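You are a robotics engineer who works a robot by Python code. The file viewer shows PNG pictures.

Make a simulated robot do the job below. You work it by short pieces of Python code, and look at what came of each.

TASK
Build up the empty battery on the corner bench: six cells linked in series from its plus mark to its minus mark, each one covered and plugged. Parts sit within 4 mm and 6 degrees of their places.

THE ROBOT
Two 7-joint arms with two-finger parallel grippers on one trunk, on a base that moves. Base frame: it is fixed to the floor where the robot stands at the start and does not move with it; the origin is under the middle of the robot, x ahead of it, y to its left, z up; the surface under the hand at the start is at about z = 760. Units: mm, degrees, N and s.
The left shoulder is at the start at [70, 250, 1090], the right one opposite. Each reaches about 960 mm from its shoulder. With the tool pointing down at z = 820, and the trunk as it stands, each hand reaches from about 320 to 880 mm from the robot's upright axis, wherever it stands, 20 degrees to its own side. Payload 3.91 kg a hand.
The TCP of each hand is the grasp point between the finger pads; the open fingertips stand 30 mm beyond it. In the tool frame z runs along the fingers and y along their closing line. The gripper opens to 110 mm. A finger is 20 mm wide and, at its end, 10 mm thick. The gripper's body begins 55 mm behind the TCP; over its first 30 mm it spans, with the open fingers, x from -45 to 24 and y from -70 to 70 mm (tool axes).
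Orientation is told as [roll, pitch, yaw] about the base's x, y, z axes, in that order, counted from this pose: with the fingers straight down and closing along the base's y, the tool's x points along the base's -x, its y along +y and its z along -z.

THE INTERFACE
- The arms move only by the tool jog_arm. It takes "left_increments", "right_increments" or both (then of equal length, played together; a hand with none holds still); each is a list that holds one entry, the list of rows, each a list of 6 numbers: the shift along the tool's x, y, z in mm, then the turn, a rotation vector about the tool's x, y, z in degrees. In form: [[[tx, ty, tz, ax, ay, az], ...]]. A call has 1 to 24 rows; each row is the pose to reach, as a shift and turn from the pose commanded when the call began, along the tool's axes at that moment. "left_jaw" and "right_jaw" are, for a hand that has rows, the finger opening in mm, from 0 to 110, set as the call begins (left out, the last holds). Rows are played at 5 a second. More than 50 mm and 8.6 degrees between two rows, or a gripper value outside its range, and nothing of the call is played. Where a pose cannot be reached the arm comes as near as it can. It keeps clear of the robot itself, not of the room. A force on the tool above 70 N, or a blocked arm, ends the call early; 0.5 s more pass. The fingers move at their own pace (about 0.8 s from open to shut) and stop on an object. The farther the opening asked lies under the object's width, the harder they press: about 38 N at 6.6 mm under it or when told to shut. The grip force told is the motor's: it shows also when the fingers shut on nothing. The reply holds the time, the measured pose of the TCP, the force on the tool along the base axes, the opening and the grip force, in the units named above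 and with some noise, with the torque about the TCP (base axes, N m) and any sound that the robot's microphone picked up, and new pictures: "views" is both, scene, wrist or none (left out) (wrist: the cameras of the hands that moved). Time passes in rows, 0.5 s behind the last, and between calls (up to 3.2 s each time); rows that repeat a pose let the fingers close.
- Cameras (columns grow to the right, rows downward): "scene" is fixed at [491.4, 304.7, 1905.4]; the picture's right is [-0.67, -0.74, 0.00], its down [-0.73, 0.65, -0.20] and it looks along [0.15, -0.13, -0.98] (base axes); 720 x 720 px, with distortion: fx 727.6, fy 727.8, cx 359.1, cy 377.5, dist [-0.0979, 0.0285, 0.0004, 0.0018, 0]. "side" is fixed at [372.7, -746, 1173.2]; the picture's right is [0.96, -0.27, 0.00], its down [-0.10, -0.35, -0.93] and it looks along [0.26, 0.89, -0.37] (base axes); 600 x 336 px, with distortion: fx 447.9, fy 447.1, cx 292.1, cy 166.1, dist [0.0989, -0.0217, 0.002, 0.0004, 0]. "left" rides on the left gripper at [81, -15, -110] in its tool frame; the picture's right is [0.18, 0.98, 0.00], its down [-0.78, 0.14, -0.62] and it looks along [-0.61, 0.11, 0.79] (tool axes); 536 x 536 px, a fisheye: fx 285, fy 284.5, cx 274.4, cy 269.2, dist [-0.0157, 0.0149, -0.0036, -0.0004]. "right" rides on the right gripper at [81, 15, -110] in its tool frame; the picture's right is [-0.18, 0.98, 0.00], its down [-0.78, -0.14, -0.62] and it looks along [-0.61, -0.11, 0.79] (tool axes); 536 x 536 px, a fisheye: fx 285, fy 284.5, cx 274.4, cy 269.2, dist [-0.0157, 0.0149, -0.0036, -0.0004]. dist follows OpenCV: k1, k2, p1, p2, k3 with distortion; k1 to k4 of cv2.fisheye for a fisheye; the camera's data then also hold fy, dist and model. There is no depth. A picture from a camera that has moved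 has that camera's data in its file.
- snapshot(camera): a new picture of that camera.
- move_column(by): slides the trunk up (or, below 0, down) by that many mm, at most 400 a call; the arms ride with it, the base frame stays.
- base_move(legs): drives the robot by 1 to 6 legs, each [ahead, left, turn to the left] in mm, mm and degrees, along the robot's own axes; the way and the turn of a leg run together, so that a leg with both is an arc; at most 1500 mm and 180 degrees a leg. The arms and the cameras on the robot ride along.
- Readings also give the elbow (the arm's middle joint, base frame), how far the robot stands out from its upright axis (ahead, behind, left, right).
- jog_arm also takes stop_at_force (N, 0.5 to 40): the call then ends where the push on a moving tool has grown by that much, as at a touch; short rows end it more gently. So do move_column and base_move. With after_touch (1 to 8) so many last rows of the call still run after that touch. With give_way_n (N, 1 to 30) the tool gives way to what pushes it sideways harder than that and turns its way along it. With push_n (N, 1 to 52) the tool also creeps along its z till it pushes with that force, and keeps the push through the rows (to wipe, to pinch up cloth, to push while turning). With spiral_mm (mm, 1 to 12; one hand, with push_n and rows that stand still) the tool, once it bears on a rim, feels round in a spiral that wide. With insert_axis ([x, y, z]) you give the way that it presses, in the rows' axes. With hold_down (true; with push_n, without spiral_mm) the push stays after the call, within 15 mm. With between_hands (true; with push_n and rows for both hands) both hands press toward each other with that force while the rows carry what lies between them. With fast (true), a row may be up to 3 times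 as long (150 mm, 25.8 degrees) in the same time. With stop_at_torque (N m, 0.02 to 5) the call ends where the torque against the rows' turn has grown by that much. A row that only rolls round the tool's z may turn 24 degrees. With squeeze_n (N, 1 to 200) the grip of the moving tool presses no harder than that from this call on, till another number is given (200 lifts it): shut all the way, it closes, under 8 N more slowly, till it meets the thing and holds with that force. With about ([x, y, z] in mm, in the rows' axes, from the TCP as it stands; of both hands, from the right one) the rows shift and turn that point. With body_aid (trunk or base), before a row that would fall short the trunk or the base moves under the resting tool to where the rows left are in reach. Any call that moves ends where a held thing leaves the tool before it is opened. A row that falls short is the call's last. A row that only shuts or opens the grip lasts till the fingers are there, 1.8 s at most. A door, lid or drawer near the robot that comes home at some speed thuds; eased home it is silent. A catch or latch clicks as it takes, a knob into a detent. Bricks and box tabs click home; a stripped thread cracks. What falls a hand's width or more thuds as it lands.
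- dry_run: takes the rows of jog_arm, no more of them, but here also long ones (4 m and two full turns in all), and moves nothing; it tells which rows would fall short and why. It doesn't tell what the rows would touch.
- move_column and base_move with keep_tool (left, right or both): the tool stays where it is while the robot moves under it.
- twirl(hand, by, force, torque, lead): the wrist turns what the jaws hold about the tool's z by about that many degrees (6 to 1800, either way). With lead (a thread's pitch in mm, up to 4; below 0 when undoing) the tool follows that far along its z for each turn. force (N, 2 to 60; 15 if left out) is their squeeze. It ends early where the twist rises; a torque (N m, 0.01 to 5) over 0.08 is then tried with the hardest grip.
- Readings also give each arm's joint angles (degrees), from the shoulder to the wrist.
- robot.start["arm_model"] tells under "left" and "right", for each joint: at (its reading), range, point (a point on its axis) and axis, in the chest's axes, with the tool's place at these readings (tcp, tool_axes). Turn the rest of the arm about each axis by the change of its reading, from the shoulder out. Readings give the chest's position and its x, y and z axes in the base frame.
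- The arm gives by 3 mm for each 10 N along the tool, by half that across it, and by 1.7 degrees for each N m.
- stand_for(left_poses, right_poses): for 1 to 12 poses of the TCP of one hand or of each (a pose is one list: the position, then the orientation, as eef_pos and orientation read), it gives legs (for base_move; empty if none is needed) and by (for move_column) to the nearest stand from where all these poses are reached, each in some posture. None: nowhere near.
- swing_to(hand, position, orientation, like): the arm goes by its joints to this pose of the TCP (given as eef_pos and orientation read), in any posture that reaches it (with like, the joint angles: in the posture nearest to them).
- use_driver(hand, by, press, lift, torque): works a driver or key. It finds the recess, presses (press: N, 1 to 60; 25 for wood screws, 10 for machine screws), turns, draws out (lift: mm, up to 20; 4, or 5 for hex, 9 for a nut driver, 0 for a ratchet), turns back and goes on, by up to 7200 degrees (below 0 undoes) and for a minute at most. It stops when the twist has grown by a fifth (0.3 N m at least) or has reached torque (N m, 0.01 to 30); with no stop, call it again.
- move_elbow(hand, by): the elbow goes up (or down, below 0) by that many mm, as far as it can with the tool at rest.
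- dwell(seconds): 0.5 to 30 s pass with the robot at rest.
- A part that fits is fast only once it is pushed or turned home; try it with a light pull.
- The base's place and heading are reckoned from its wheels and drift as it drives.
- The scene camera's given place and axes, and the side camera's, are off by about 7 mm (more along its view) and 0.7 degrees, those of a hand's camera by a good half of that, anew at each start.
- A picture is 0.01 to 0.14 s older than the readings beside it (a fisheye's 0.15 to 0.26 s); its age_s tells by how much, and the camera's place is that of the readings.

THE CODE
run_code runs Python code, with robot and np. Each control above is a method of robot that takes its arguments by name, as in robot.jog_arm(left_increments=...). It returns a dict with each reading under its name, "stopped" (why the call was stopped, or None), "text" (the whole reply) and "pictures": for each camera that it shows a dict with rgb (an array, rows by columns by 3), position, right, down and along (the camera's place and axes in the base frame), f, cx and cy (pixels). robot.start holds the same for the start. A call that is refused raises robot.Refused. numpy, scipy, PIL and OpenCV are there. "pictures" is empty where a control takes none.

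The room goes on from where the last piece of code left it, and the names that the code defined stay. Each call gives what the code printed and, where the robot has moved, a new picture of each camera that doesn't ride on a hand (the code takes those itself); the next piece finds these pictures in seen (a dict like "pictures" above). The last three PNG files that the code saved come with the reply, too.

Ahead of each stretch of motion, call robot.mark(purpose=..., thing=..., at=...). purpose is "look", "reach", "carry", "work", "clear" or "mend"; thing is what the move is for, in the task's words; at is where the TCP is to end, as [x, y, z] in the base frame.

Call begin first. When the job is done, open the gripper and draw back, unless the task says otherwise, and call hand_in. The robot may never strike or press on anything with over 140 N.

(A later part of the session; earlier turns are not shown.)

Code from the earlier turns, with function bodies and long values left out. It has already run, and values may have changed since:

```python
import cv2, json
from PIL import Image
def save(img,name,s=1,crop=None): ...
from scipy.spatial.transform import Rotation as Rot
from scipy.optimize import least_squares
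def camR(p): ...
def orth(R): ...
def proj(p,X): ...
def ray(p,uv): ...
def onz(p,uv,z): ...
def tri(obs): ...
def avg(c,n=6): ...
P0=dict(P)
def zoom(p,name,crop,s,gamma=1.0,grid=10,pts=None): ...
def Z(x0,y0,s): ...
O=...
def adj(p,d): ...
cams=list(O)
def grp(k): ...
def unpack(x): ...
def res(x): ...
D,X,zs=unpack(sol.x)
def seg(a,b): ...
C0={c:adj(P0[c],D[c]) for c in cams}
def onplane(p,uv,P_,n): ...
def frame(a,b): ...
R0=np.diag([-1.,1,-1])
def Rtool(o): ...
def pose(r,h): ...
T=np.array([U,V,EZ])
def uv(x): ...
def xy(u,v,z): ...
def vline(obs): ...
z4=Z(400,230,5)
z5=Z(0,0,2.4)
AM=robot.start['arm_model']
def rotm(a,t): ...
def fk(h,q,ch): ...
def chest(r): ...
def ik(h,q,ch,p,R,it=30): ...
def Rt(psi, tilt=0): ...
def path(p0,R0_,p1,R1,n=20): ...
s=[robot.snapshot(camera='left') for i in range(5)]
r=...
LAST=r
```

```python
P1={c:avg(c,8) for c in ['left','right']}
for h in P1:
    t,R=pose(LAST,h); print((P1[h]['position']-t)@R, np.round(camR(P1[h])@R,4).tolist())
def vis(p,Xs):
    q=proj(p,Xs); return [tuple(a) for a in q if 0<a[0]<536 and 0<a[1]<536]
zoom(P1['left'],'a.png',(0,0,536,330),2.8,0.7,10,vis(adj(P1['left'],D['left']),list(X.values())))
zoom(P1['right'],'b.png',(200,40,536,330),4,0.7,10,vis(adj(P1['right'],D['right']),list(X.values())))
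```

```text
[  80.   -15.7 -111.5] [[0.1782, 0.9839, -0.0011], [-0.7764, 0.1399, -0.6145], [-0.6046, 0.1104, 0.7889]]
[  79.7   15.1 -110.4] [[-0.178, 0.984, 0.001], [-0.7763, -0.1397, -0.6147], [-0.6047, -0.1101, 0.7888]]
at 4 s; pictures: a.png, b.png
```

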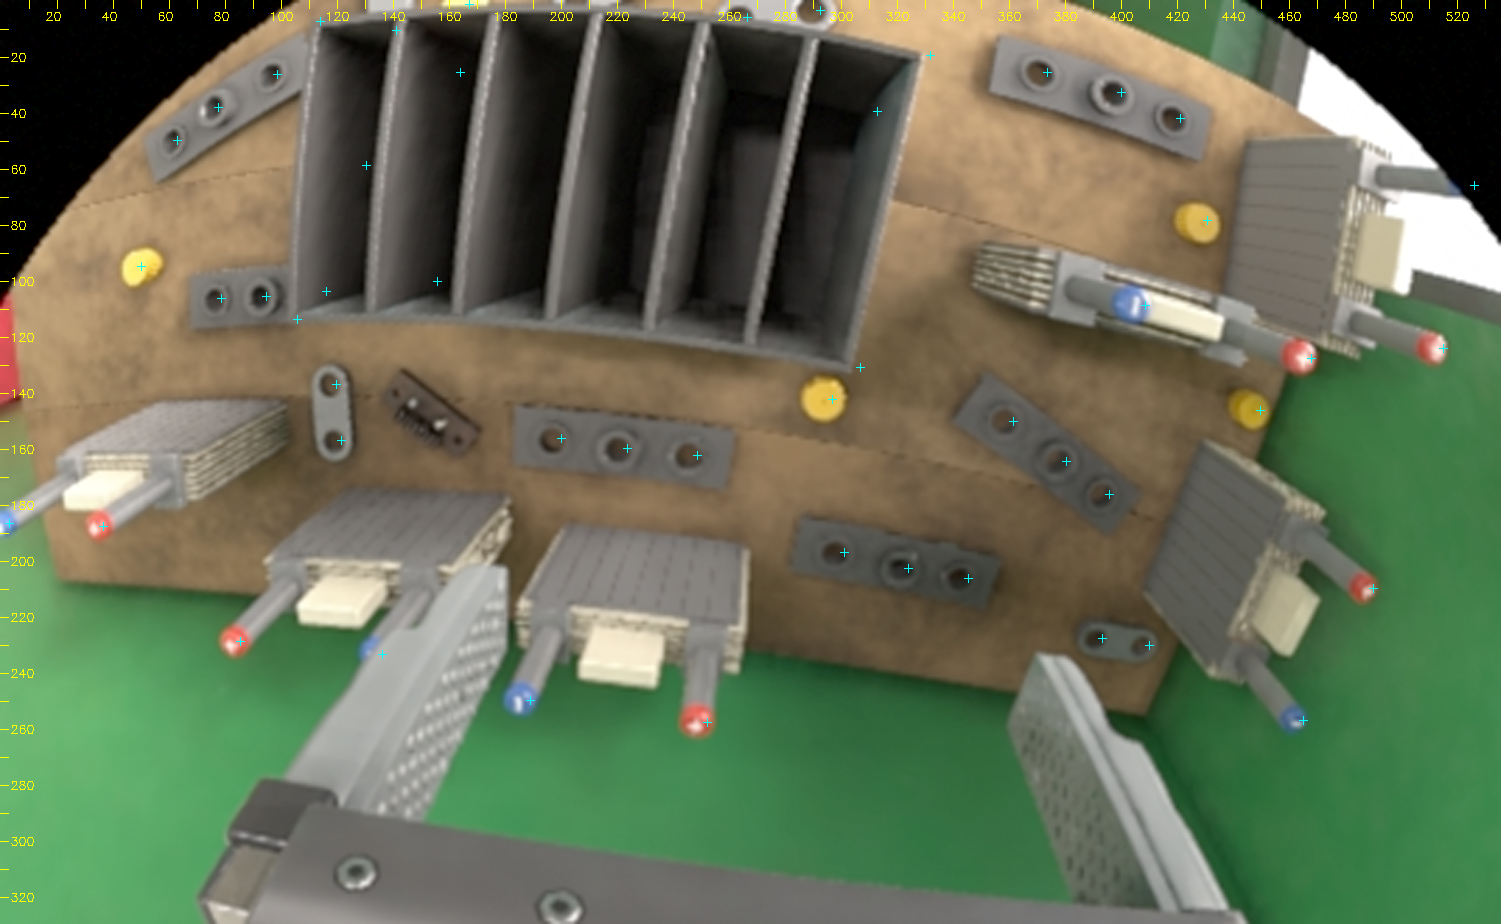

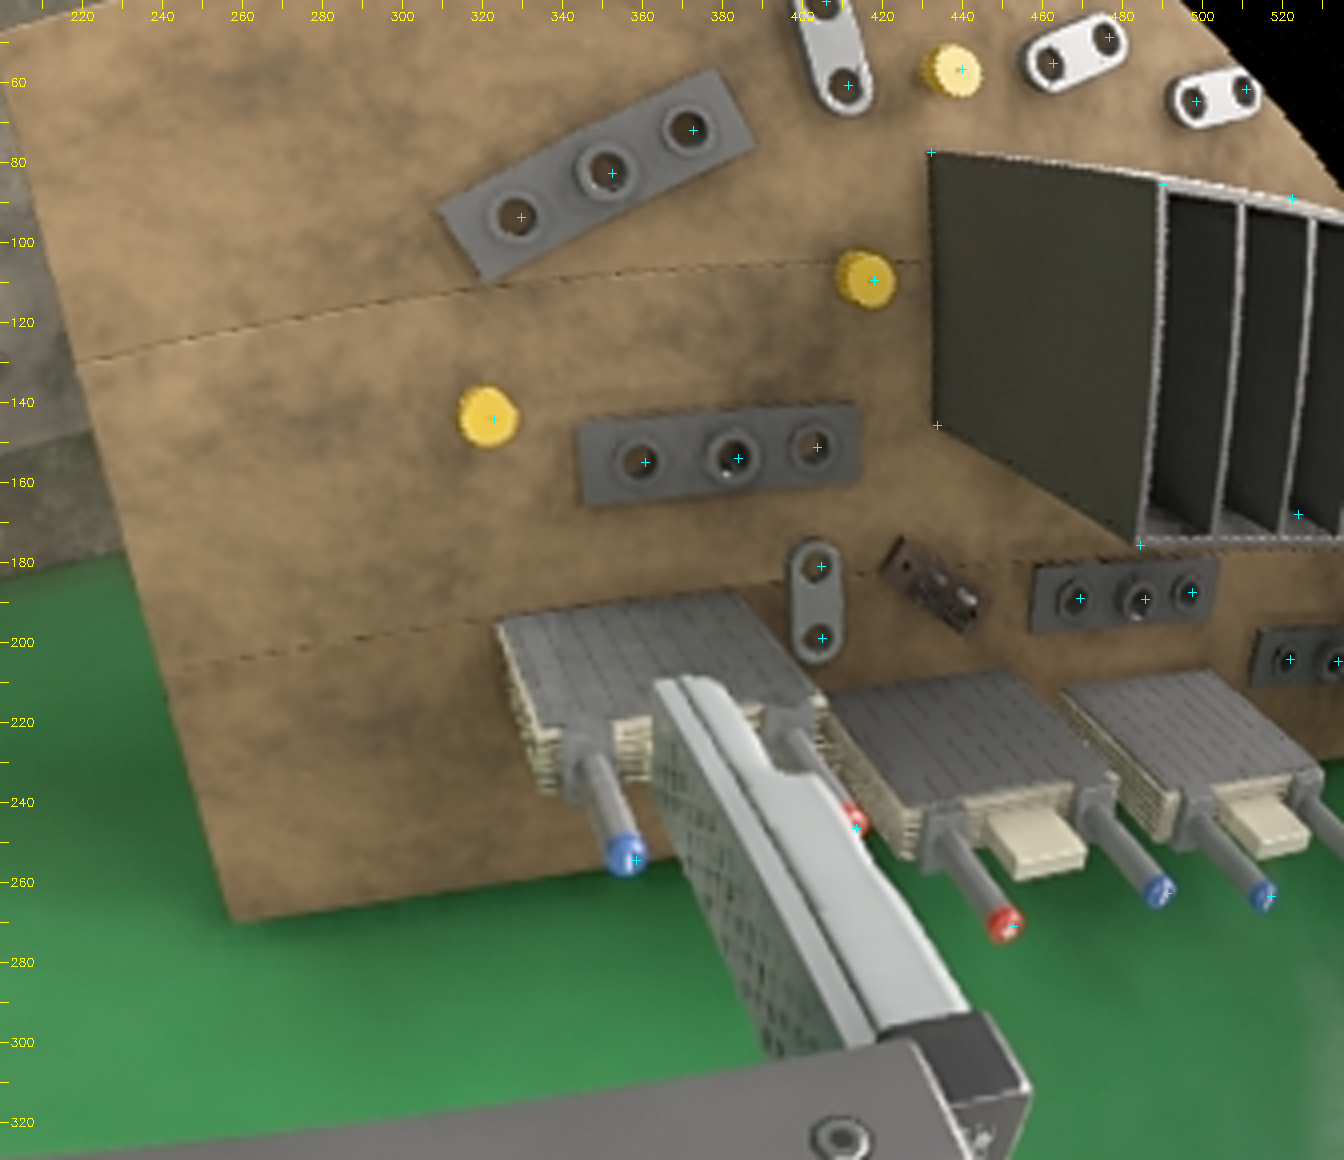

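```python
from scipy.ndimage import map_coordinates, gaussian_filter
from scipy.optimize import minimize
def lin(p):
    if 'F' not in p: p['F']=p['rgb'].astype(np.float32)
    return p['F']
def samp(img,q):
    if img.ndim==2: return map_coordinates(img,[q[...,1],q[...,0]],order=1,mode='nearest')
    return np.stack([map_coordinates(img[...,k],[q[...,1],q[...,0]],order=1,mode='nearest') for k in range(3)],-1)
def circ(c,r,n=48,a0=0,a1=360):
    a=np.radians(np.linspace(a0,a1,n)); return np.array(c,float)+np.stack([r*np.cos(a),r*np.sin(a),0*a],1)
def line(a,b,n=20): return np.linspace(np.array(a,float),np.array(b,float),n)
def blob(p,X_,kind,rad):
    c=proj(p,X_)[0]; d=np.linalg.norm(X_-p['position']); rp=rad*p['f']/d; w=int(rp*2+5)
    H,W=p['rgb'].shape[:2]
    x0,y0=int(c[0])-w,int(c[1])-w
    if x0<0 or y0<0 or x0+2*w>=W or y0+2*w>=H: return None
    a=cv2.resize(lin(p)[y0:y0+2*w+1,x0:x0+2*w+1],None,fx=6,fy=6,interpolation=cv2.INTER_CUBIC)
    R_,G_,B_=a[...,0],a[...,1],a[...,2]
    s={'r':R_-G_-0.6*np.maximum(G_-B_,0),'b':B_-np.maximum(R_,0.8*G_),'y':(G_-B_)/(R_+40)*100}[kind]
    yy,xx=np.mgrid[:s.shape[0],:s.shape[1]]; rr_=np.hypot((xx+.5)/6-.5+x0-c[0],(yy+.5)/6-.5+y0-c[1])
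    hi=np.percentile(s[rr_<rp+3],85); lo=np.median(s[rr_>rp*1.6+2]); lo=max(lo,0) if kind!='y' else lo
    if hi-lo<18: return None
    m=(s>(hi+lo)/2).astype(np.uint8); n,lab,st,ce=cv2.connectedComponentsWithStats(m)
    keep=[i for i in range(1,n) if st[i,4]>20 and rr_[int(ce[i,1]),int(ce[i,0])]<rp+3]
    if not keep: return None
    pts=np.argwhere(np.isin(lab,keep))[:,::-1].astype(np.float32)
    hull=cv2.convexHull(pts); M=cv2.moments(hull)
    cen=(np.array([M['m10'],M['m01']])/M['m00']+.5)/6-.5+[x0,y0]
    return cen,np.sqrt(M['m00']/np.pi)/6*d/p['f'],(hull[:,0]+.5)/6-.5+[x0,y0]
ZT=760.4
def plugpts(c,h=21.5): 
    c=np.array(c,float); return np.r_[circ(c,12.2),circ(c-[0,0,h-8],12.2),circ(c-[0,0,h],6)]
DIRS=circ([0,0,0],1,25)[:-1,:2]
def fitplug(p,c):
    b=blob(p,np.array(c)-[0,0,6],'y',13)
    if b is None: return None
    sup=(b[2]@DIRS.T).max(0)
    f=lambda x:(proj(p,plugpts([x[0],x[1],c[2]]))@DIRS.T).max(0)+x[2]-sup
    s=least_squares(f,[c[0],c[1],0],loss='soft_l1',f_scale=.3)
    return np.array([s.x[0],s.x[1],c[2]]),s.x[2],np.abs(s.fun).mean()
def place(model,c,a):
    R=Rot.from_euler('z',a,degrees=True).as_matrix(); return [np.array(c)+m@R.T for m in model]
CW,CL,CZ=19.7,68.7,8.5
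COVER=[line([-CL,s*CW,CZ],[CL,s*CW,CZ],40) for s in(1,-1)]+[line([s*CL,-CW,CZ],[s*CL,CW,CZ],14) for s in(1,-1)]+[circ([s*43,0,12.5],8.2,24) for s in(1,-1)]+[circ([0,0,19],8,24),circ([0,0,19],12.5,24)]
LINK=[line([-20,s*14,6.6],[20,s*14,6.6],12) for s in(1,-1)]+[circ([20,0,6.6],14,16,-90,90),circ([-20,0,6.6],14,16,90,270)]+[circ([s*20,0,6.6],8.3,28) for s in(1,-1)]
def edgescore(p,polys,mask=None,dl=0.8):
    F=lin(p); tot=0
    for P_ in polys:
        q=proj(p,P_); t=np.gradient(q,axis=0); t/=np.linalg.norm(t,axis=1)[:,None]+1e-9; n=t[:,::-1]*[1,-1]
        g=np.linalg.norm(np.log(samp(F,q+dl*n)+15)-np.log(samp(F,q-dl*n)+15),axis=1)
        if mask is not None: g=g*samp(mask,q)
        tot+=np.sqrt(g+0.02).sum()
    return tot
def fitpart(p,model,c,a,rng=3,mask=None):
    c=np.array(c,float); f=lambda x:-edgescore(p,place(model,c+[x[0],x[1],0],a+x[2]),mask)
    g=np.arange(-rng,rng+.1,1.); best=min(((f([i,j,0]),i,j) for i in g for j in g))
    s=minimize(f,[best[1],best[2],0],method='Nelder-Mead',options=dict(initial_simplex=np.array([best[1],best[2],0])+np.r_[np.zeros((1,3)),np.eye(3)*.8],xatol=.02,fatol=.002))
    return c+[s.x[0],s.x[1],0],a+s.x[2]
def show(p,name,crop=None,s=None,polys=(),pts=(),gamma=0.7):
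    if crop is None:
        q=np.concatenate([proj(p,P_) for P_ in polys]); H,W=p['rgb'].shape[:2]
        crop=(max(0,int(q[:,0].min())-15),max(0,int(q[:,1].min())-15),min(W,int(q[:,0].max())+15),min(H,int(q[:,1].max())+15))
    x0,y0,x1,y1=crop
    if s is None: s=min(10,1300//max(x1-x0,y1-y0))
    zoom(p,name,crop,s,gamma,10,pts); a=np.array(Image.open(name))
    for P_ in polys:
        for u,v in proj(p,P_): cv2.circle(a,(int((u-x0+.5)*s),int((v-y0+.5)*s)),1,(0,255,255),-1)
    Image.fromarray(a).save(name); print(name,'crop',crop,'s',s)
# general adjustment
VIEWS=[dict(cam=c,p=P0[c],obs=dict(O[c]),ep=0) for c in cams]
for v in VIEWS:
    for k in list(v['obs']):
        if grp(k)=='post':
            b=blob(C0[v['cam']],X[k],k[1],7.5)
            if b is not None and np.linalg.norm(b[0]-v['obs'][k])<2.5 and v['cam']!='side': v['obs'][k]=tuple(b[0])
l1=Z(0,0,2.8); r1=Z(200,40,4)
ol=dict(K6b=(1040,72),K6m=(1113,94),K6a=(1173,118),K3b=(552,439),K3m=(618,450),K3a=(688,456),K4b=(834,552),K4m=(900,569),K4a=(960,578),K5b=(1004,420),K5m=(1059,461),K5a=(1103,494),L5b=(1096,638),L5a=(1143,644),L4b=(330,384),L4a=(335,440),G4=(824,399),G6=(1201,224),G5=(1253,411),Eb=(1131,304),Er=(1301,357),Fr=(1433,349),Dr=(1364,589),Db=(1293,720),Cr=(697,721),Cb=(519,701),Br=(233,642),Ar=(98,526),tFL=(922,56),tBL=(852,369),tBR=(291,319),tFR=(316,21))
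orr=dict(K1b=(515,217),K1m=(605,172),K1a=(687,129),K2b=(639,461),K2m=(733,458),K2a=(812,447),L1a=(845,86),L2b=(1050,64),L2a=(1106,38),L3b=(1193,102),L4b=(817,566),L4a=(818,638),G1=(488,419),G2=(870,281),G3=(958,70),Ab=(627,857),Br=(1005,926),Bb=(1160,892),Cb=(1264,898),K3b=(1076,598),K3m=(1140,600),K3a=(1189,592),tFR=(1158,180),tBR=(1136,545),bFR=(927,152),bBR=(933,425))
VIEWS+=[dict(cam='left',p=P1['left'],obs={k:l1(*q) for k,q in ol.items()},ep=1),dict(cam='right',p=P1['right'],obs={k:r1(*q) for k,q in orr.items()},ep=1)]
MOUNT={'left':(np.array([81,-14.7,-110.]),orth(np.array([[.178,.984,0],[-.776,.1403,-.615],[-.605,.1095,.7885]]))),
       'right':(np.array([81,14.7,-110.]),orth(np.array([[-.178,.984,0],[-.776,-.1403,-.615],[-.605,-.1095,.7885]])))}
def toolof(p,h):
    R=orth(camR(p)).T@MOUNT[h][1]; return np.array(p['position'])-R@MOUNT[h][0],R
for h in P1: print(toolof(P1[h],h)[0],LAST[h+'_eef_pos'],toolof(P0[h],h)[0],robot.start[h+'_eef_pos'])
zoom(P1['left'],'a.png',(155,190,195,245),16,0.8,5)
zoom(P1['left'],'b.png',(350,222,400,275),16,0.8,5)
zoom(P1['right'],'c.png',(145,230,200,280),16,0.8,5)
```

```text
[ 724.8  162.3 1140.3] [724.3, 163.4, 1138.8] [ 571.5  393.7 1140.1] [571.6, 392.4, 1139.9]
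[ 436.6 -278.9 1158.9] [435.3, -278.7, 1158.5] [ 486.  -128.9 1161. ] [484.4, -129.0, 1159.8]
at 4 s; pictures: a.png, b.png, c.png
```

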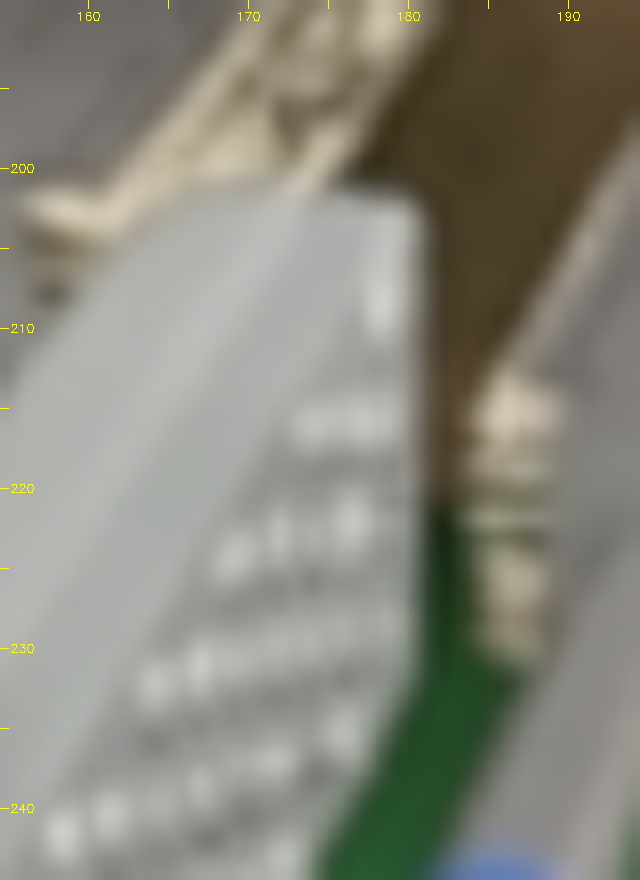

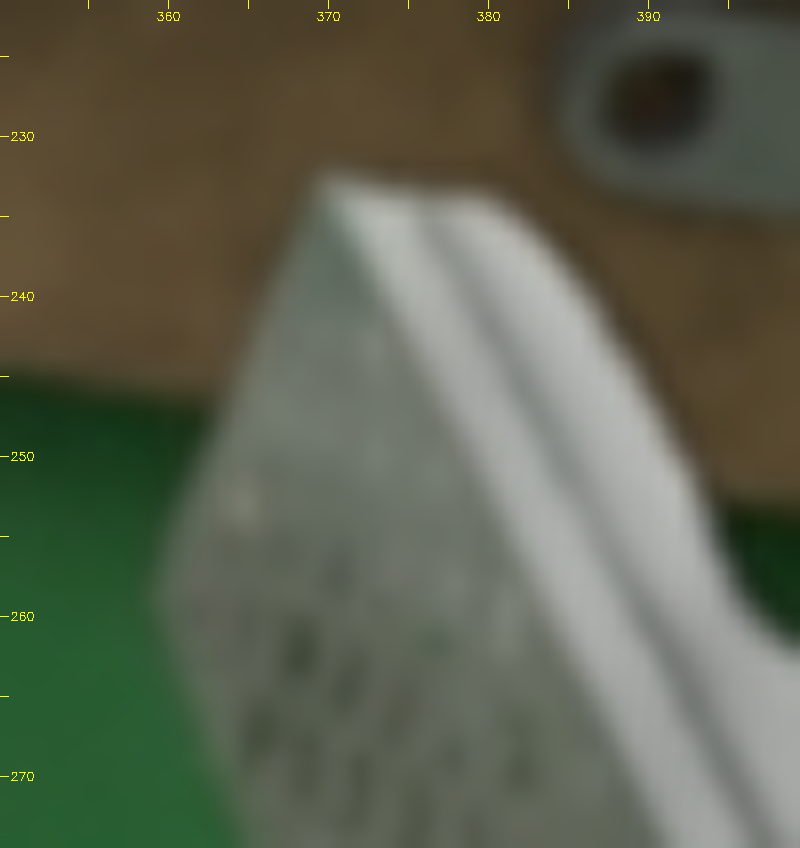

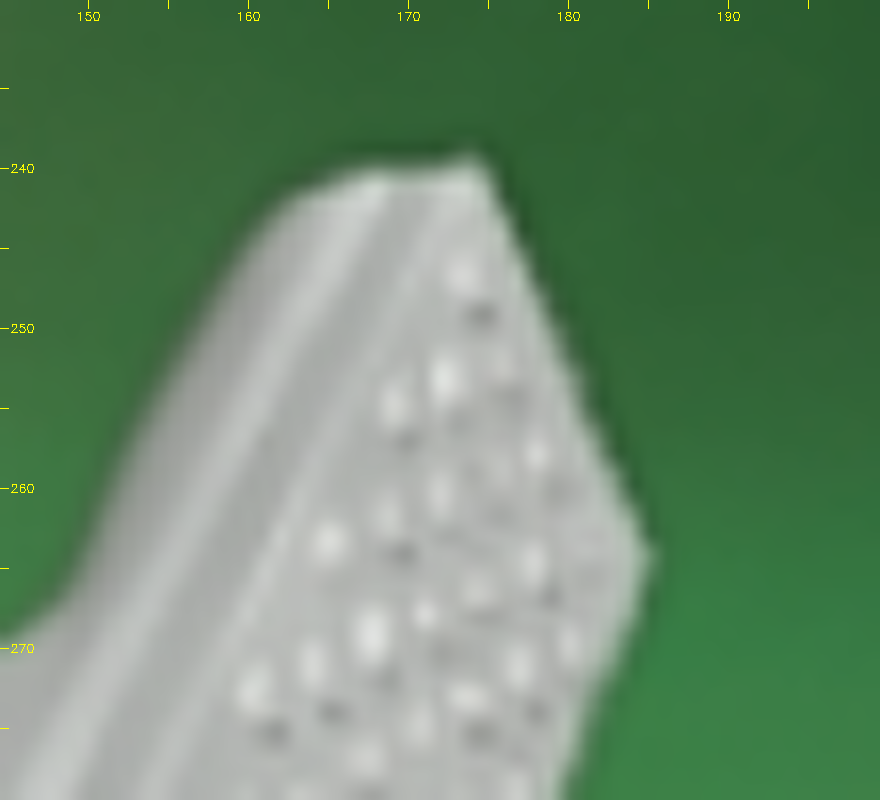

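```python
TIPS={'left':[(181.3,201.5),(180.6,232.3),(369.2,232.2),(359,258.5)],'right':[(174.7,238.9),(185.4,264.2),(362.3,209.2),(361.9,238.3)]}
def toolcam(h,d=None):
    p={k:P0[h][k] for k in('f','fy','cx','cy','dist','model')}; p['position']=MOUNT[h][0]; p['right'],p['down'],p['along']=MOUNT[h][1]
    return adj(p,D[h] if d is None else d)
def moved(p,o):
    R=Rot.from_euler('z',o[2],degrees=True).as_matrix(); q=dict(p); q['position']=R@np.array(p['position'])+[o[0],o[1],0]
    for k in('right','down','along'): q[k]=R@np.array(p[k])
    return q
ODO=np.zeros(3); EXTRA=[]
def bundle(sp=0.5,sr=0.06,verbose=True):
    global D,X,ODO,zs,HW
    names=sorted({k for v in VIEWS for k in v['obs']}); groups=sorted({grp(k) for k in names})
    hv=[i for i,v in enumerate(VIEWS) if v['cam'] in('left','right')]
    n0=28+len(groups); n1=n0+6*len(hv); idx={k:i for i,k in enumerate(names)}; gi=np.array([groups.index(grp(k)) for k in names])
    def un(x):
        D={c:x[6*i:6*i+6] for i,c in enumerate(cams)}
        XX=np.c_[x[n1:].reshape(-1,2),x[28:n0][gi]]
        cs=[]
        for i,v in enumerate(VIEWS):
            d=D[v['cam']]+(x[n0+6*hv.index(i):n0+6*hv.index(i)+6] if i in hv else 0)
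            q=adj(v['p'],d); cs.append(moved(q,x[24:27]) if v['ep']==0 else q)
        return D,XX,cs
    ids=[np.array([idx[k] for k in v['obs']]) for v in VIEWS]; ob=[np.array(list(v['obs'].values())) for v in VIEWS]
    def res(x):
        D,XX,cs=un(x); r=[]
        for v,q,i_,o in zip(VIEWS,cs,ids,ob): r.append(((proj(q,XX[i_])-o)/(0.7 if v['cam']=='side' else 0.4)).ravel())
        for c in cams:
            s=(7,.6) if c in('scene','side') else (3,.3); r+=[D[c][:3]/s[0],D[c][3:]/s[1]]
        hw=x[27]
        for h in TIPS: r.append(((proj(toolcam(h,D[h]),[[hw,-55.1,30],[-hw,-55.1,30],[hw,55.1,30],[-hw,55.1,30]])-TIPS[h])/0.7).ravel())
        r+=[[(hw-10)/.5],x[24:27]/[8,8,1],(x[n0:n1].reshape(-1,6)/([sp]*3+[sr]*3)).ravel()]
        return np.concatenate(r)
    x0=np.r_[np.concatenate([D[c] for c in cams]),ODO,10,[np.mean([X[k][2] for k in names if grp(k)==g]) for g in groups],np.zeros(6*len(hv)),np.array([X[k][:2] for k in names]).ravel()]
    s=least_squares(res,x0,loss='soft_l1',x_scale='jac',max_nfev=40); D,XX,cs=un(s.x); ODO=s.x[24:27]; HW=s.x[27]; zs=dict(zip(groups,s.x[28:n0]))
    X.update({k:XX[i] for k,i in idx.items()})
    for v,q in zip(VIEWS,cs): v['c']=q
    if verbose:
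        print({c:np.round(D[c],2).tolist() for c in D},'odo',ODO.round(2).tolist(),'hw %.1f'%HW,{k:round(float(z),1) for k,z in zs.items()})
        for i,(v,q,i_,o) in enumerate(zip(VIEWS,cs,ids,ob)):
            e=proj(q,XX[i_])-o
            print(i,v['cam'],'rms %.2f'%np.sqrt((e**2).mean()),np.round(s.x[n0+6*hv.index(i):n0+6*hv.index(i)+6],2).tolist() if i in hv else '',[(k,a.round(1).tolist()) for k,a in zip(v['obs'],e) if np.abs(a).max()>1.2])
        for h in TIPS: print(h,(proj(toolcam(h),[[HW,-55.1,30],[-HW,-55.1,30],[HW,55.1,30],[-HW,55.1,30]])-TIPS[h]).round(1).tolist())
bundle()
def part(a,b):
    d=X[b]-X[a]; return (X[a]+X[b])/2,np.degrees(np.arctan2(d[1],d[0]))
for c in 'ABCDEF': m,a=part(c+'r',c+'b'); print(c,uv(m),round(a+23.3,1),round(np.linalg.norm(X[c+'r']-X[c+'b']),1))
for k in['tFL','tFR','tBL','tBR']: print(k,uv(X[k]))
c=VIEWS[4]['c']; polys=[]
for k in ['K3','K4','K5','K6']:
    m,a=part(k+'a',k+'b'); m[2]=zs['b']; m2,a2=fitpart(c,COVER,m,a); print(k,uv(m2-m),round(a2-a,1)); polys+=place(COVER,m2,a2)
for k in ['L4','L5']:
    m,a=part(k+'a',k+'b'); m[2]=zs['b']; m2,a2=fitpart(c,LINK,m,a); print(k,uv(m2-m),round(a2-a,1)); polys+=place(LINK,m2,a2)
for k in ['G4','G5','G6']:
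    g=fitplug(c,X[k]); print(k,uv(g[0]-X[k]),g[1:]); polys+=[plugpts(g[0])]
for k in ['Er','Eb','Cr','Cb','Dr','Db']:
    b=blob(c,X[k],k[1],7.5); print(k,b[0]-proj(c,X[k])[0],round(b[1],1))
show(c,'a.png',(170,0,480,260),5,polys)
```

```text
{'scene': [-5.67, -17.77, -4.92, 0.45, -0.29, 0.18], 'side': [3.69, 2.8, 3.21, 0.69, -0.12, -0.19], 'right': [4.2, -2.44, -1.69, -0.18, 0.09, 0.26], 'left': [-1.5, 0.89, -0.33, 0.03, -0.35, 0.2]} odo [-0.56, -1.12, -0.21] hw 9.8 {'G': 781.0, 'Kh': 772.7, 'Km': 779.1, 'L': 766.4, 'b': 760.4, 'post': 943.0, 't': 928.2}
0 scene rms 0.22  []
1 side rms 0.48  [('tFR', [-0.2, -1.8]), ('tFL', [2.3, -0.2])]
2 right rms 0.26 [0.12, -0.16, -0.21, -0.01, -0.02, 0.0] []
3 left rms 0.37 [-0.2, 0.56, -0.32, 0.0, 0.03, 0.04] [('tFL', [1.7, -0.2])]
4 left rms 0.31 [0.08, -0.19, 0.43, 0.01, -0.04, -0.01] []
5 right rms 0.17 [-0.09, -0.11, 0.09, -0.0, 0.03, 0.01] []
left [[-0.1, -0.1], [0.1, -1.1], [0.4, 0.3], [-0.3, 0.2]]
right [[-0.0, -0.3], [0.2, 0.1], [-0.4, 0.1], [0.4, 0.4]]
A [669.   51.7 943. ] -90.2 85.9
B [730.3 221.8 943. ] 92.2 86.6
C [743.5 383.7 943. ] -88.5 86.3
D [638.2 746.5 943. ] -0.4 85.5
E [507.3 607.3 943. ] -84.3 86.2
F [422.8 720.3 943. ] 187.7 86.1
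tFL [437.  463.1 928.2]
tFR [435.7 221.3 928.2]
tBL [571.1 463.1 928.2]
tBR [570.9 220.8 928.2]
K3 [ 0.8 -0.5  0. ] 0.6
K4 [ 0.1 -0.2  0. ] 0.3
K5 [ 0.3 -0.4  0. ] -0.0
K6 [ 0.3 -0.1  0. ] -0.0
L4 [ 0.5 -0.1  0. ] 0.1
L5 [ 0.2 -0.8  0. ] -1.4
G4 [0.4 0.3 0. ] (np.float64(0.7855974907255542), np.float64(0.2439209102015202))
G5 [-1.9 20.1  0. ] (np.float64(7.8191478608292835), np.float64(1.4200696418336787))
G6 [-0.  1.  0.] (np.float64(0.7033301141596986), np.float64(0.11610469684086766))
Er [-1.2 -0.6] 8.0
Eb [-1.4 -0.2] 7.8
Cr [-0.3 -1. ] 7.1
Cb [ 0.1 -0.9] 7.7
Dr [-1.  -0.9] 7.1
Db [-0.5 -0.7] 7.3
a.png crop (170, 0, 480, 260) s 5
at 4 s; pictures: a.png
```

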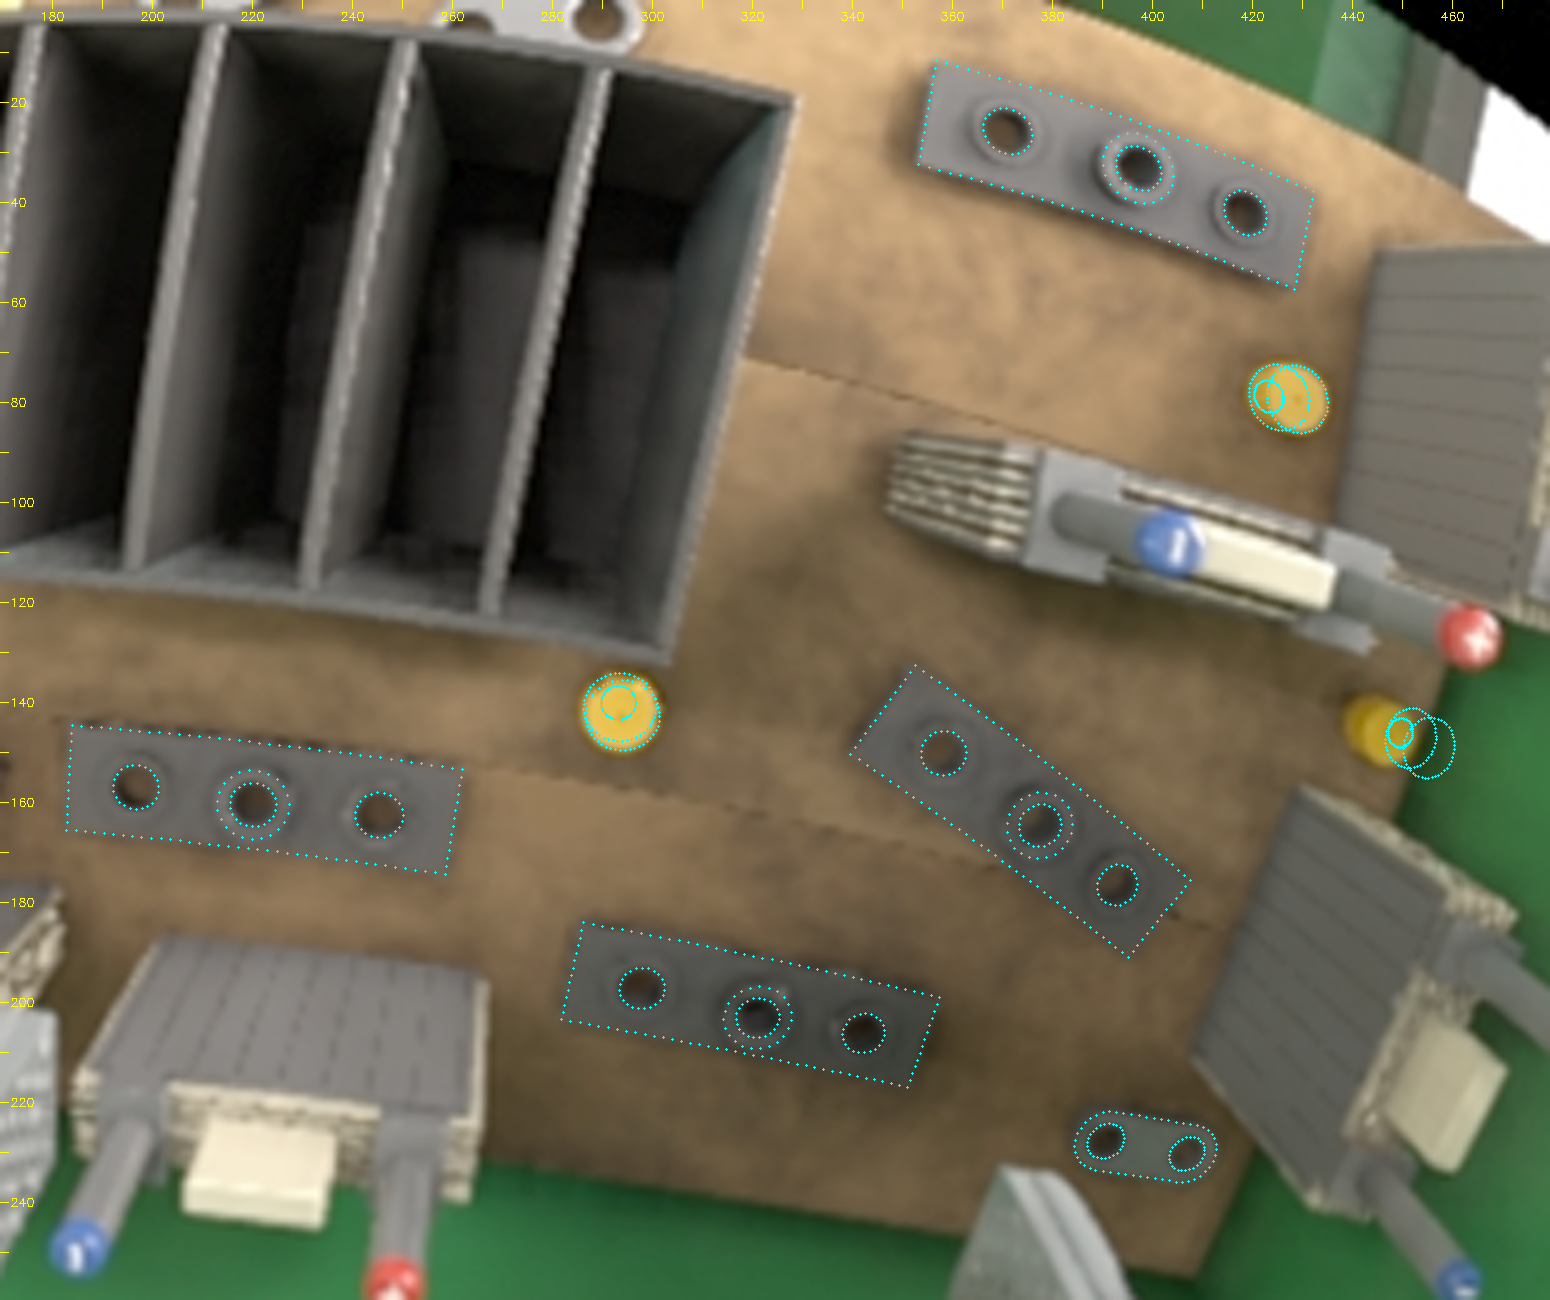

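```python
def R6(a): return Rt(a[3],a[4])@Rot.from_euler('x',a[5] if len(a)>5 else 0,degrees=True).as_matrix()
def to6(p,R,near=0):
    M=T@R@R0  # = Rz(psi) Ry(-tilt) Rx(-roll)
    e=Rot.from_matrix(M).as_euler('ZYX',degrees=True); psi=e[0]+360*np.round((near-e[0])/360)
    return np.r_[uv(p),psi,-e[1],-e[2]]
a=np.array([1,2,3,40,15,3.]); assert np.allclose(to6(xy(1,2,3),R6(a),40),a)
PSI={'left':0,'right':0}; JAW={'left':110,'right':110}
def now(h):
    p=robot.snapshot(camera=h)['pictures'][h]; a=to6(*toolof(p,h),PSI[h]); return a
def smooth(ws,blend):
    ws=[np.r_[w,np.zeros(6-len(w))].astype(float) for w in ws]; out=[ws[0]]
    for i in range(1,len(ws)-1):
        b=blend[i-1] if np.ndim(blend) else blend
        l0=max(np.linalg.norm((ws[i]-ws[i-1])[:3]),1e-6); l1=max(np.linalg.norm((ws[i+1]-ws[i])[:3]),1e-6)
        A=ws[i]+(ws[i-1]-ws[i])*min(b/l0,.5 if i>1 else .95); B=ws[i]+(ws[i+1]-ws[i])*min(b/l1,.5 if i<len(ws)-2 else .95)
        out+=list(np.linspace(out[-1],A,20)[1:]); out+=[(1-s)**2*A+2*s*(1-s)*ws[i]+s*s*B for s in np.linspace(0,1,20)[1:]]
    out+=list(np.linspace(out[-1],ws[-1],20)[1:]); return np.array(out)
def timed(Pth,v=45,w=8,ramp=2.5,minrows=1):
    d=np.diff(Pth,axis=0); c=np.r_[0,np.cumsum(np.maximum(np.linalg.norm(d[:,:3],axis=1)/v,np.linalg.norm(d[:,3:],axis=1)/w)+1e-9)]
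    L=c[-1]; n=max(minrows,int(np.ceil(L+ramp if L>ramp else 2*np.sqrt(L*ramp))))
    rp=min(ramp,n/2); tt=np.linspace(0,n,n*50+1); vel=np.minimum(1,np.minimum(tt,n-tt)/rp); s=np.r_[0,np.cumsum((vel[1:]+vel[:-1])/2)]; s=s/s[-1]*L
    return np.stack([np.interp(s[50::50],c,Pth[:,k]) for k in range(6)],1)
def rows(a0,poses):
    p0,Ra=xy(*a0[:3]),R6(a0)
    return [[float(x) for x in np.r_[(xy(*a[:3])-p0)@Ra,np.degrees(Rot.from_matrix(Ra.T@R6(a)).as_rotvec())].round(3)] for a in poses]
# obstacles, bench frame: name -> (centre u,v, angle, half length, half width, top)
OB={'case':[503.7,342,0,68,121.5,928.2]}
for c in 'ABCDEF': m,a=part(c+'r',c+'b'); OB[c]=[*uv(m)[:2],a+23.3,63,16,880]; OB[c+'p']=[*uv(m)[:2],a+23.3,51,8,948]
OB['stray']=[655,226,60,35,16,785]
def boxd(Pn,o):
    c,s=np.cos(np.radians(o[2])),np.sin(np.radians(o[2])); d=Pn[:,:2]-o[:2]
    q=np.c_[np.abs(d@[c,s])-o[3],np.abs(d@[-s,c])-o[4],Pn[:,2]-o[5]]
    return np.linalg.norm(np.maximum(q,0),axis=1)+np.minimum(q.max(1),0)
def boxpts(x,y,z,st=12):
    g=[np.linspace(a,b,max(2,int((b-a)/st)+2)) for a,b in(x,y,z)]; return np.stack(np.meshgrid(*g),-1).reshape(-1,3)
def handpts(h,w):
    cy=MOUNT[h][0][1]; f=[]
    for s in(1,-1):
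        f+=[boxpts((-10,10),(w/2,w/2+10),(0,30))*[1,s,1],boxpts((-12,12),(w/2,w/2+15),(-60,0))*[1,s,1]]
    return {'fing':np.concatenate(f),'body':np.r_[boxpts((-26,26),(-57,57),(-110,-55)),boxpts((-45,-24),(-30,30),(-125,-55))],'cam':boxpts((62,112),(cy-22,cy+22),(-150,-95))}
def check(h,poses,w,held=None,skip=(),show_=40):
    q=np.array(LAST[h+'_joint angles'],float); ch=chest(LAST); best={}; HP=handpts(h,w); emax=0; qs=[]
    if held is not None: HP['held']=held
    dense=[a for i in range(len(poses)) for a in ([poses[i]] if i==0 else [(poses[i]+poses[i-1])/2,poses[i]])]
    for a in dense:
        p,R=xy(*a[:3]),R6(a); q,e=ik(h,q,ch,p,R); emax=max(emax,e); qs.append(q); _,_,pts,axs=fk(h,q,ch)
        S={k:(uv(p+Pn@R.T),0) for k,Pn in HP.items()}
        S['wrist']=(uv(np.r_[line(p-R[:,2]*135,p-R[:,2]*190,4),line(pts[5]-axs[5]*22,pts[5]+axs[5]*22,3)]),42)
        S['fore']=(uv(line(pts[3],pts[5]+(pts[3]-pts[5])*.12,14)),50); S['elbow']=(uv(pts[3:4]),78)
        for k,(Pn,r_) in S.items():
            ds={'back':809-Pn[:,0].max(),'left':789-Pn[:,1].max(),'table':Pn[:,2].min()-ZT}
            ds.update({n:boxd(Pn,o).min() for n,o in OB.items() if n not in skip})
            for n,d in ds.items(): best[k,n]=min(best.get((k,n),1e9),d-r_)
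    qs=np.array(qs); print(h,len(poses),'rows; ik err %.1f'%emax,'q end',q.round(0),'j6 max %.0f j7 %.0f..%.0f'%(qs[:,5].max(),qs[:,6].min(),qs[:,6].max()),'elbow',uv(pts[3]).round(0))
    print('  near:',{f'{k[0]}/{k[1]}':int(round(d)) for k,d in sorted(best.items(),key=lambda t:t[1]) if d<show_})
    return best
def plan(h,ws,blend=40,hold=0,**kw):
    a0=now(h); P_=timed(smooth([a0]+list(ws),blend),**kw)
    if hold: P_=np.r_[[a0]*hold,P_]
    return a0,P_
def rep(r,h):
    a=now(h); print(h,'t',r['time'],'stopped',r['stopped'],'| at',a.round(1).tolist(),'| F',uv(r[h+'_force']),'open',r[h+'_opening'],'grip',r[h+'_gripper_force'],'elbow',uv(r[h+'_elbow']).round(0),'q',np.round(r[h+'_joint angles']).astype(int).tolist())
    ex=[l for l in r['text'].split('\n') if not l.startswith(('time','left_','right_','trunk travel','robot x','stands','chest')) or 'mean' in l]
    if ex: print('   ',ex)
    return a
def run(h,pl,jaw=None,**kw):
    global LAST
    a0,P_=pl; ref=a0
    nc=int(np.ceil(len(P_)/24))
    for ch_ in np.array_split(P_,nc):
        k={h+'_increments':[rows(ref,ch_)]}
        if jaw is not None: k[h+'_jaw']=jaw; JAW[h]=jaw
        r=robot.jog_arm(**k,**kw); LAST=r; ref=ch_[-1]; PSI[h]=ref[3]
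        if r['stopped']: break
    a=rep(r,h); print('    miss',(a-P_[-1]).round(2).tolist()); return r
def mark(purpose,thing,a): robot.mark(purpose=purpose,thing=thing,at=[float(round(x,1)) for x in xy(*a[:3])])
ZG=ZT+167+30
pl=plan('left',[[530,590,1080,5.7,0],[507.3,607.3,ZG+45,5.7,0]],60)
check('left',pl[1],110)
print(robot.dry_run(left_increments=[rows(*pl)])['text'])
```

```text
left 9 rows; ik err 0.0 q end [  90.   86.  -92.  103.  -91.   88. -158.] j6 max 103 j7 -158..-143 elbow [ 147.  694. 1207.]
  near: {'elbow/left': 17, 'fing/Ep': 25}
every row is in reach
at 4 s; pictures: scene, side
```

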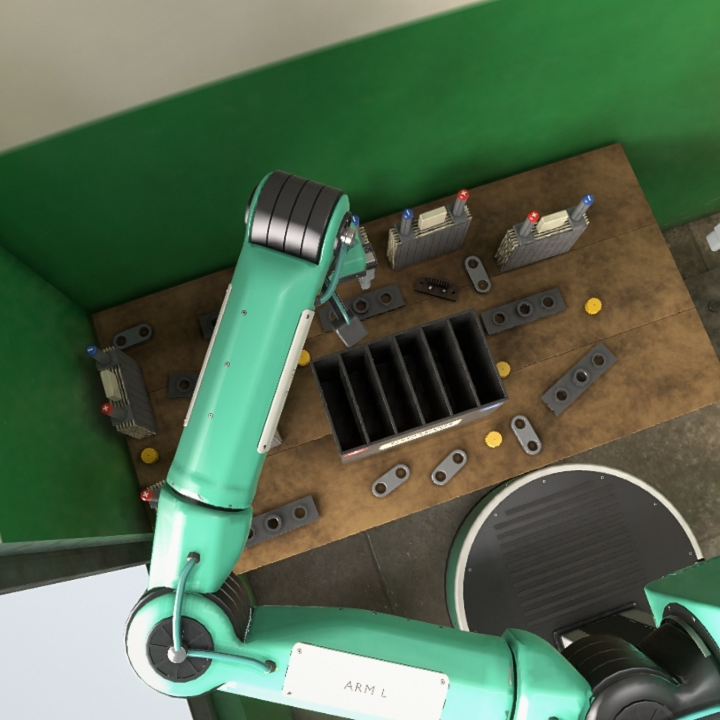

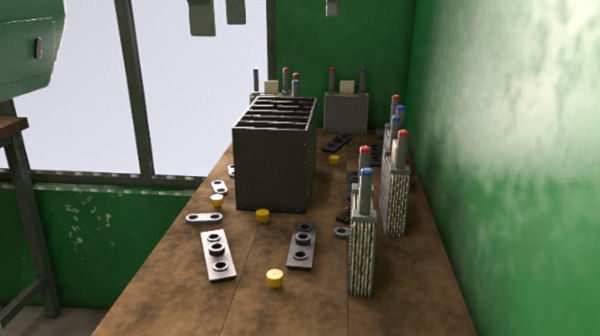

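```python
mark('reach','cell',[507.3,607.3,ZG]); r=run('left',pl,110)
p=avg('left',6); c=adj(p,D['left'])
for k in ['Er','Eb','Fr','Fb','Dr','Db','Cr','Cb']:
    b=blob(c,X[k],k[1],7.5); print(k,None if b is None else ((b[0]-proj(c,X[k])[0]),round(b[1],1),uv(onz(c,b[0],941.5)[0])))
zoom(p,'a.png',(0,0,536,340),2.6,0.7,10,vis(c,list(X.values())))
```

```text
left t 6.8 stopped None | at [506.5, 605.9, 1003.3, 5.6, 0.0, 0.2] | F [ 0.3 -1.2  0.5] open 110.3 grip 0.0 elbow [ 149.  693. 1208.] q [87, 87, -88, 104, -90, 88, -157]
    ["left joints allow a turn about the tool's z of: [10.0, -330.0]"]
    miss [-0.79, -1.45, 0.87, -0.08, 0.02, 0.22]
Er (array([-1.3, -0.8]), np.float64(7.8), array([503.5, 649.7, 941.5]))
Eb (array([-0.5, -1.1]), np.float64(7.3), array([511.6, 563.8, 941.5]))
Fr (array([-1.3, -1.1]), np.float64(7.5), array([465.5, 725.7, 941.5]))
Fb (array([-4.3, -2.9]), np.float64(6.3), array([380. , 711.3, 941.5]))
Dr None
Db None
Cr (array([-2.3, -1.9]), np.float64(5.1), array([742.3, 422.6, 941.5]))
Cb (array([-0.9,  0. ]), np.float64(6.9), array([748.6, 336.3, 941.5]))
at 7 s; pictures: scene, side, a.png
```

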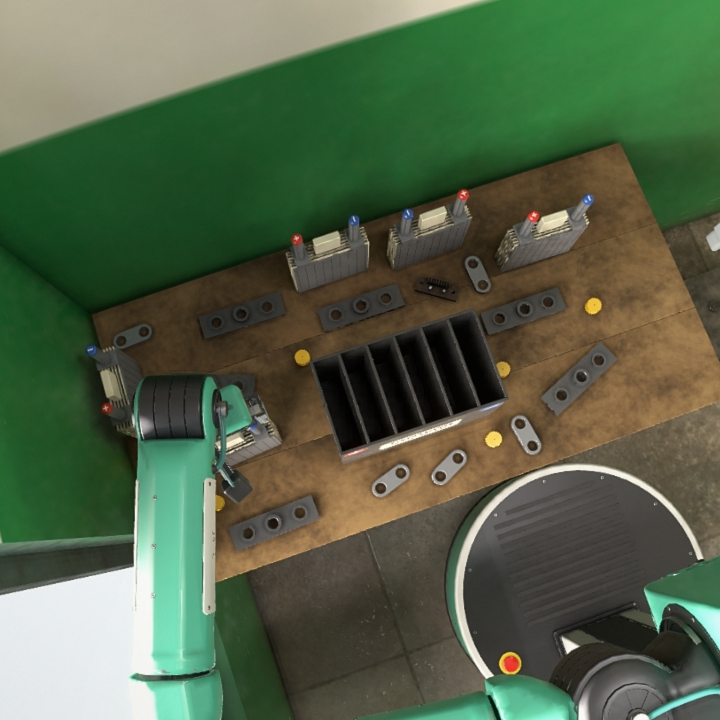

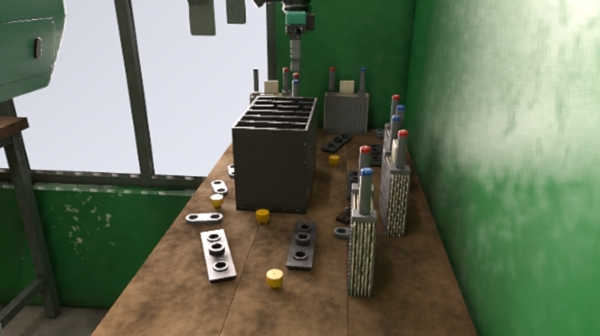

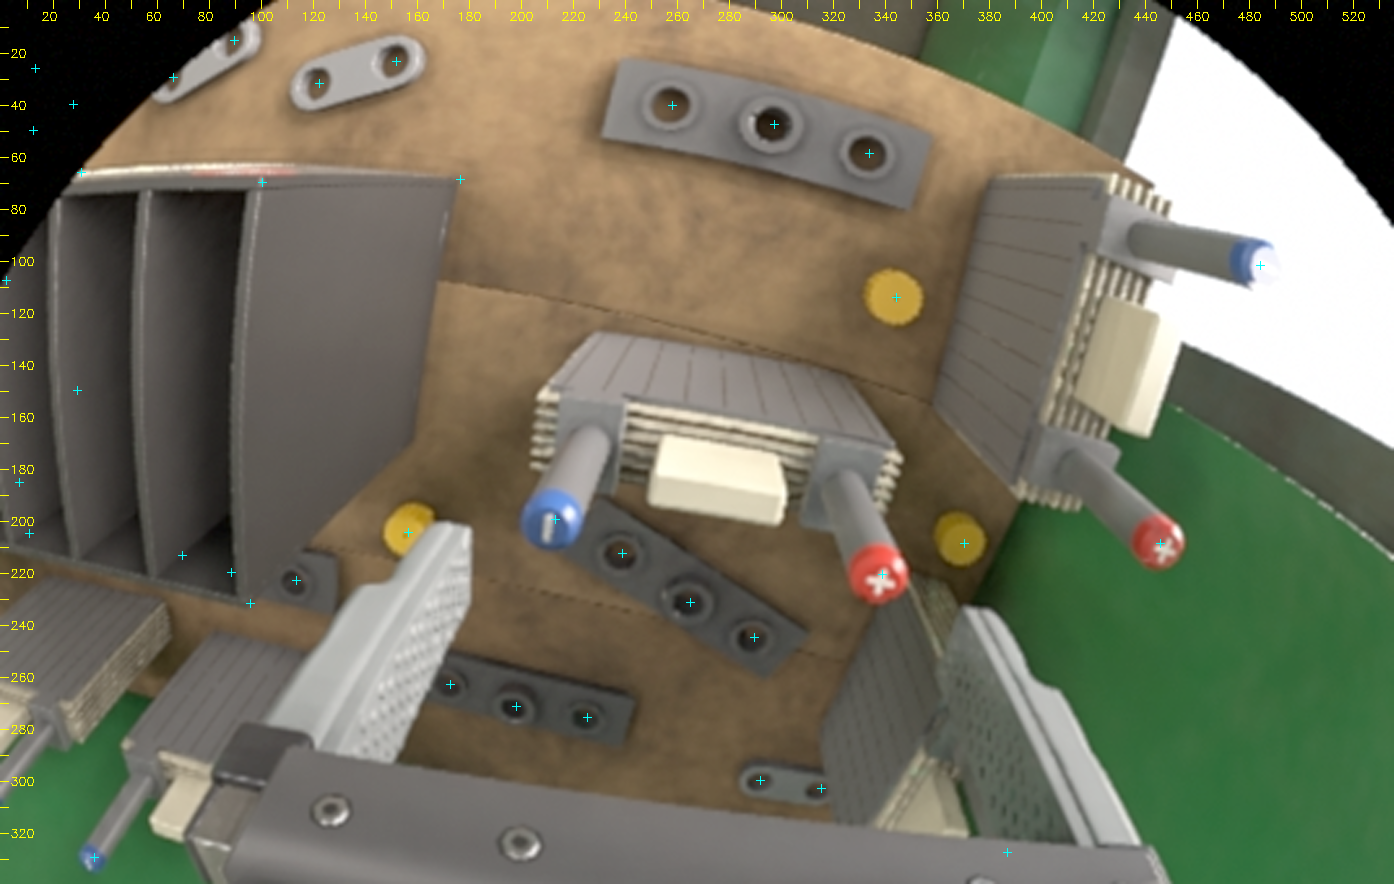

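```python
HIST=[('left',p)]
def grip(h,w,n=1,**kw):
    global LAST
    r=robot.jog_arm(**{h+'_increments':[[[0,0,0,0,0,0]]*n],h+'_jaw':w},**kw); LAST=r; JAW[h]=w; rep(r,h); return r
pl=plan('left',[[507.55,606.75,ZG,5.4,0]],ramp=2); r=run('left',pl)
p=avg('left',4); HIST.append(('left',p)); c=adj(p,D['left'])
for k in ['Er','Eb']:
    b=blob(c,X[k],k[1],7.5); print(k,round(b[1],1),uv(onz(c,b[0],941.5)[0]))
zoom(p,'a.png',(130,150,430,340),4,0.7,10)
r=grip('left',0)
p=avg('left',4); zoom(p,'b.png',(130,150,430,340),4,0.7,10)
```

```text
left t 7.9 stopped None | at [506.6, 608.6, 956.4, 5.7, -0.1, -0.3] | F [0.5 0.  0.2] open 110.3 grip 0.2 elbow [ 152.  692. 1205.] q [82, 86, -91, 102, -93, 82, -157]
    ["left joints allow a turn about the tool's z of: [10.0, -330.0]"]
    miss [-0.95, 1.85, -1.01, 0.31, -0.06, -0.28]
Er 7.4 [500.8 650.8 941.5]
Eb 6.5 [508.2 566.5 941.5]
left t 9.0 stopped None | at [506.7, 608.0, 956.6, 5.7, -0.1, -0.2] | F [ 1.5 -1.4  0. ] open 100.5 grip 37.6 elbow [ 152.  692. 1205.] q [82, 86, -91, 102, -93, 82, -157]
    ['left_mean force: [-0.02, -0.64, 0.39]', 'right_mean force: [-0.12, -0.13, 0.01]', "left joints allow a turn about the tool's z of: [10.0, -330.0]"]
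at 9 s; pictures: scene, side, a.png, b.png
```

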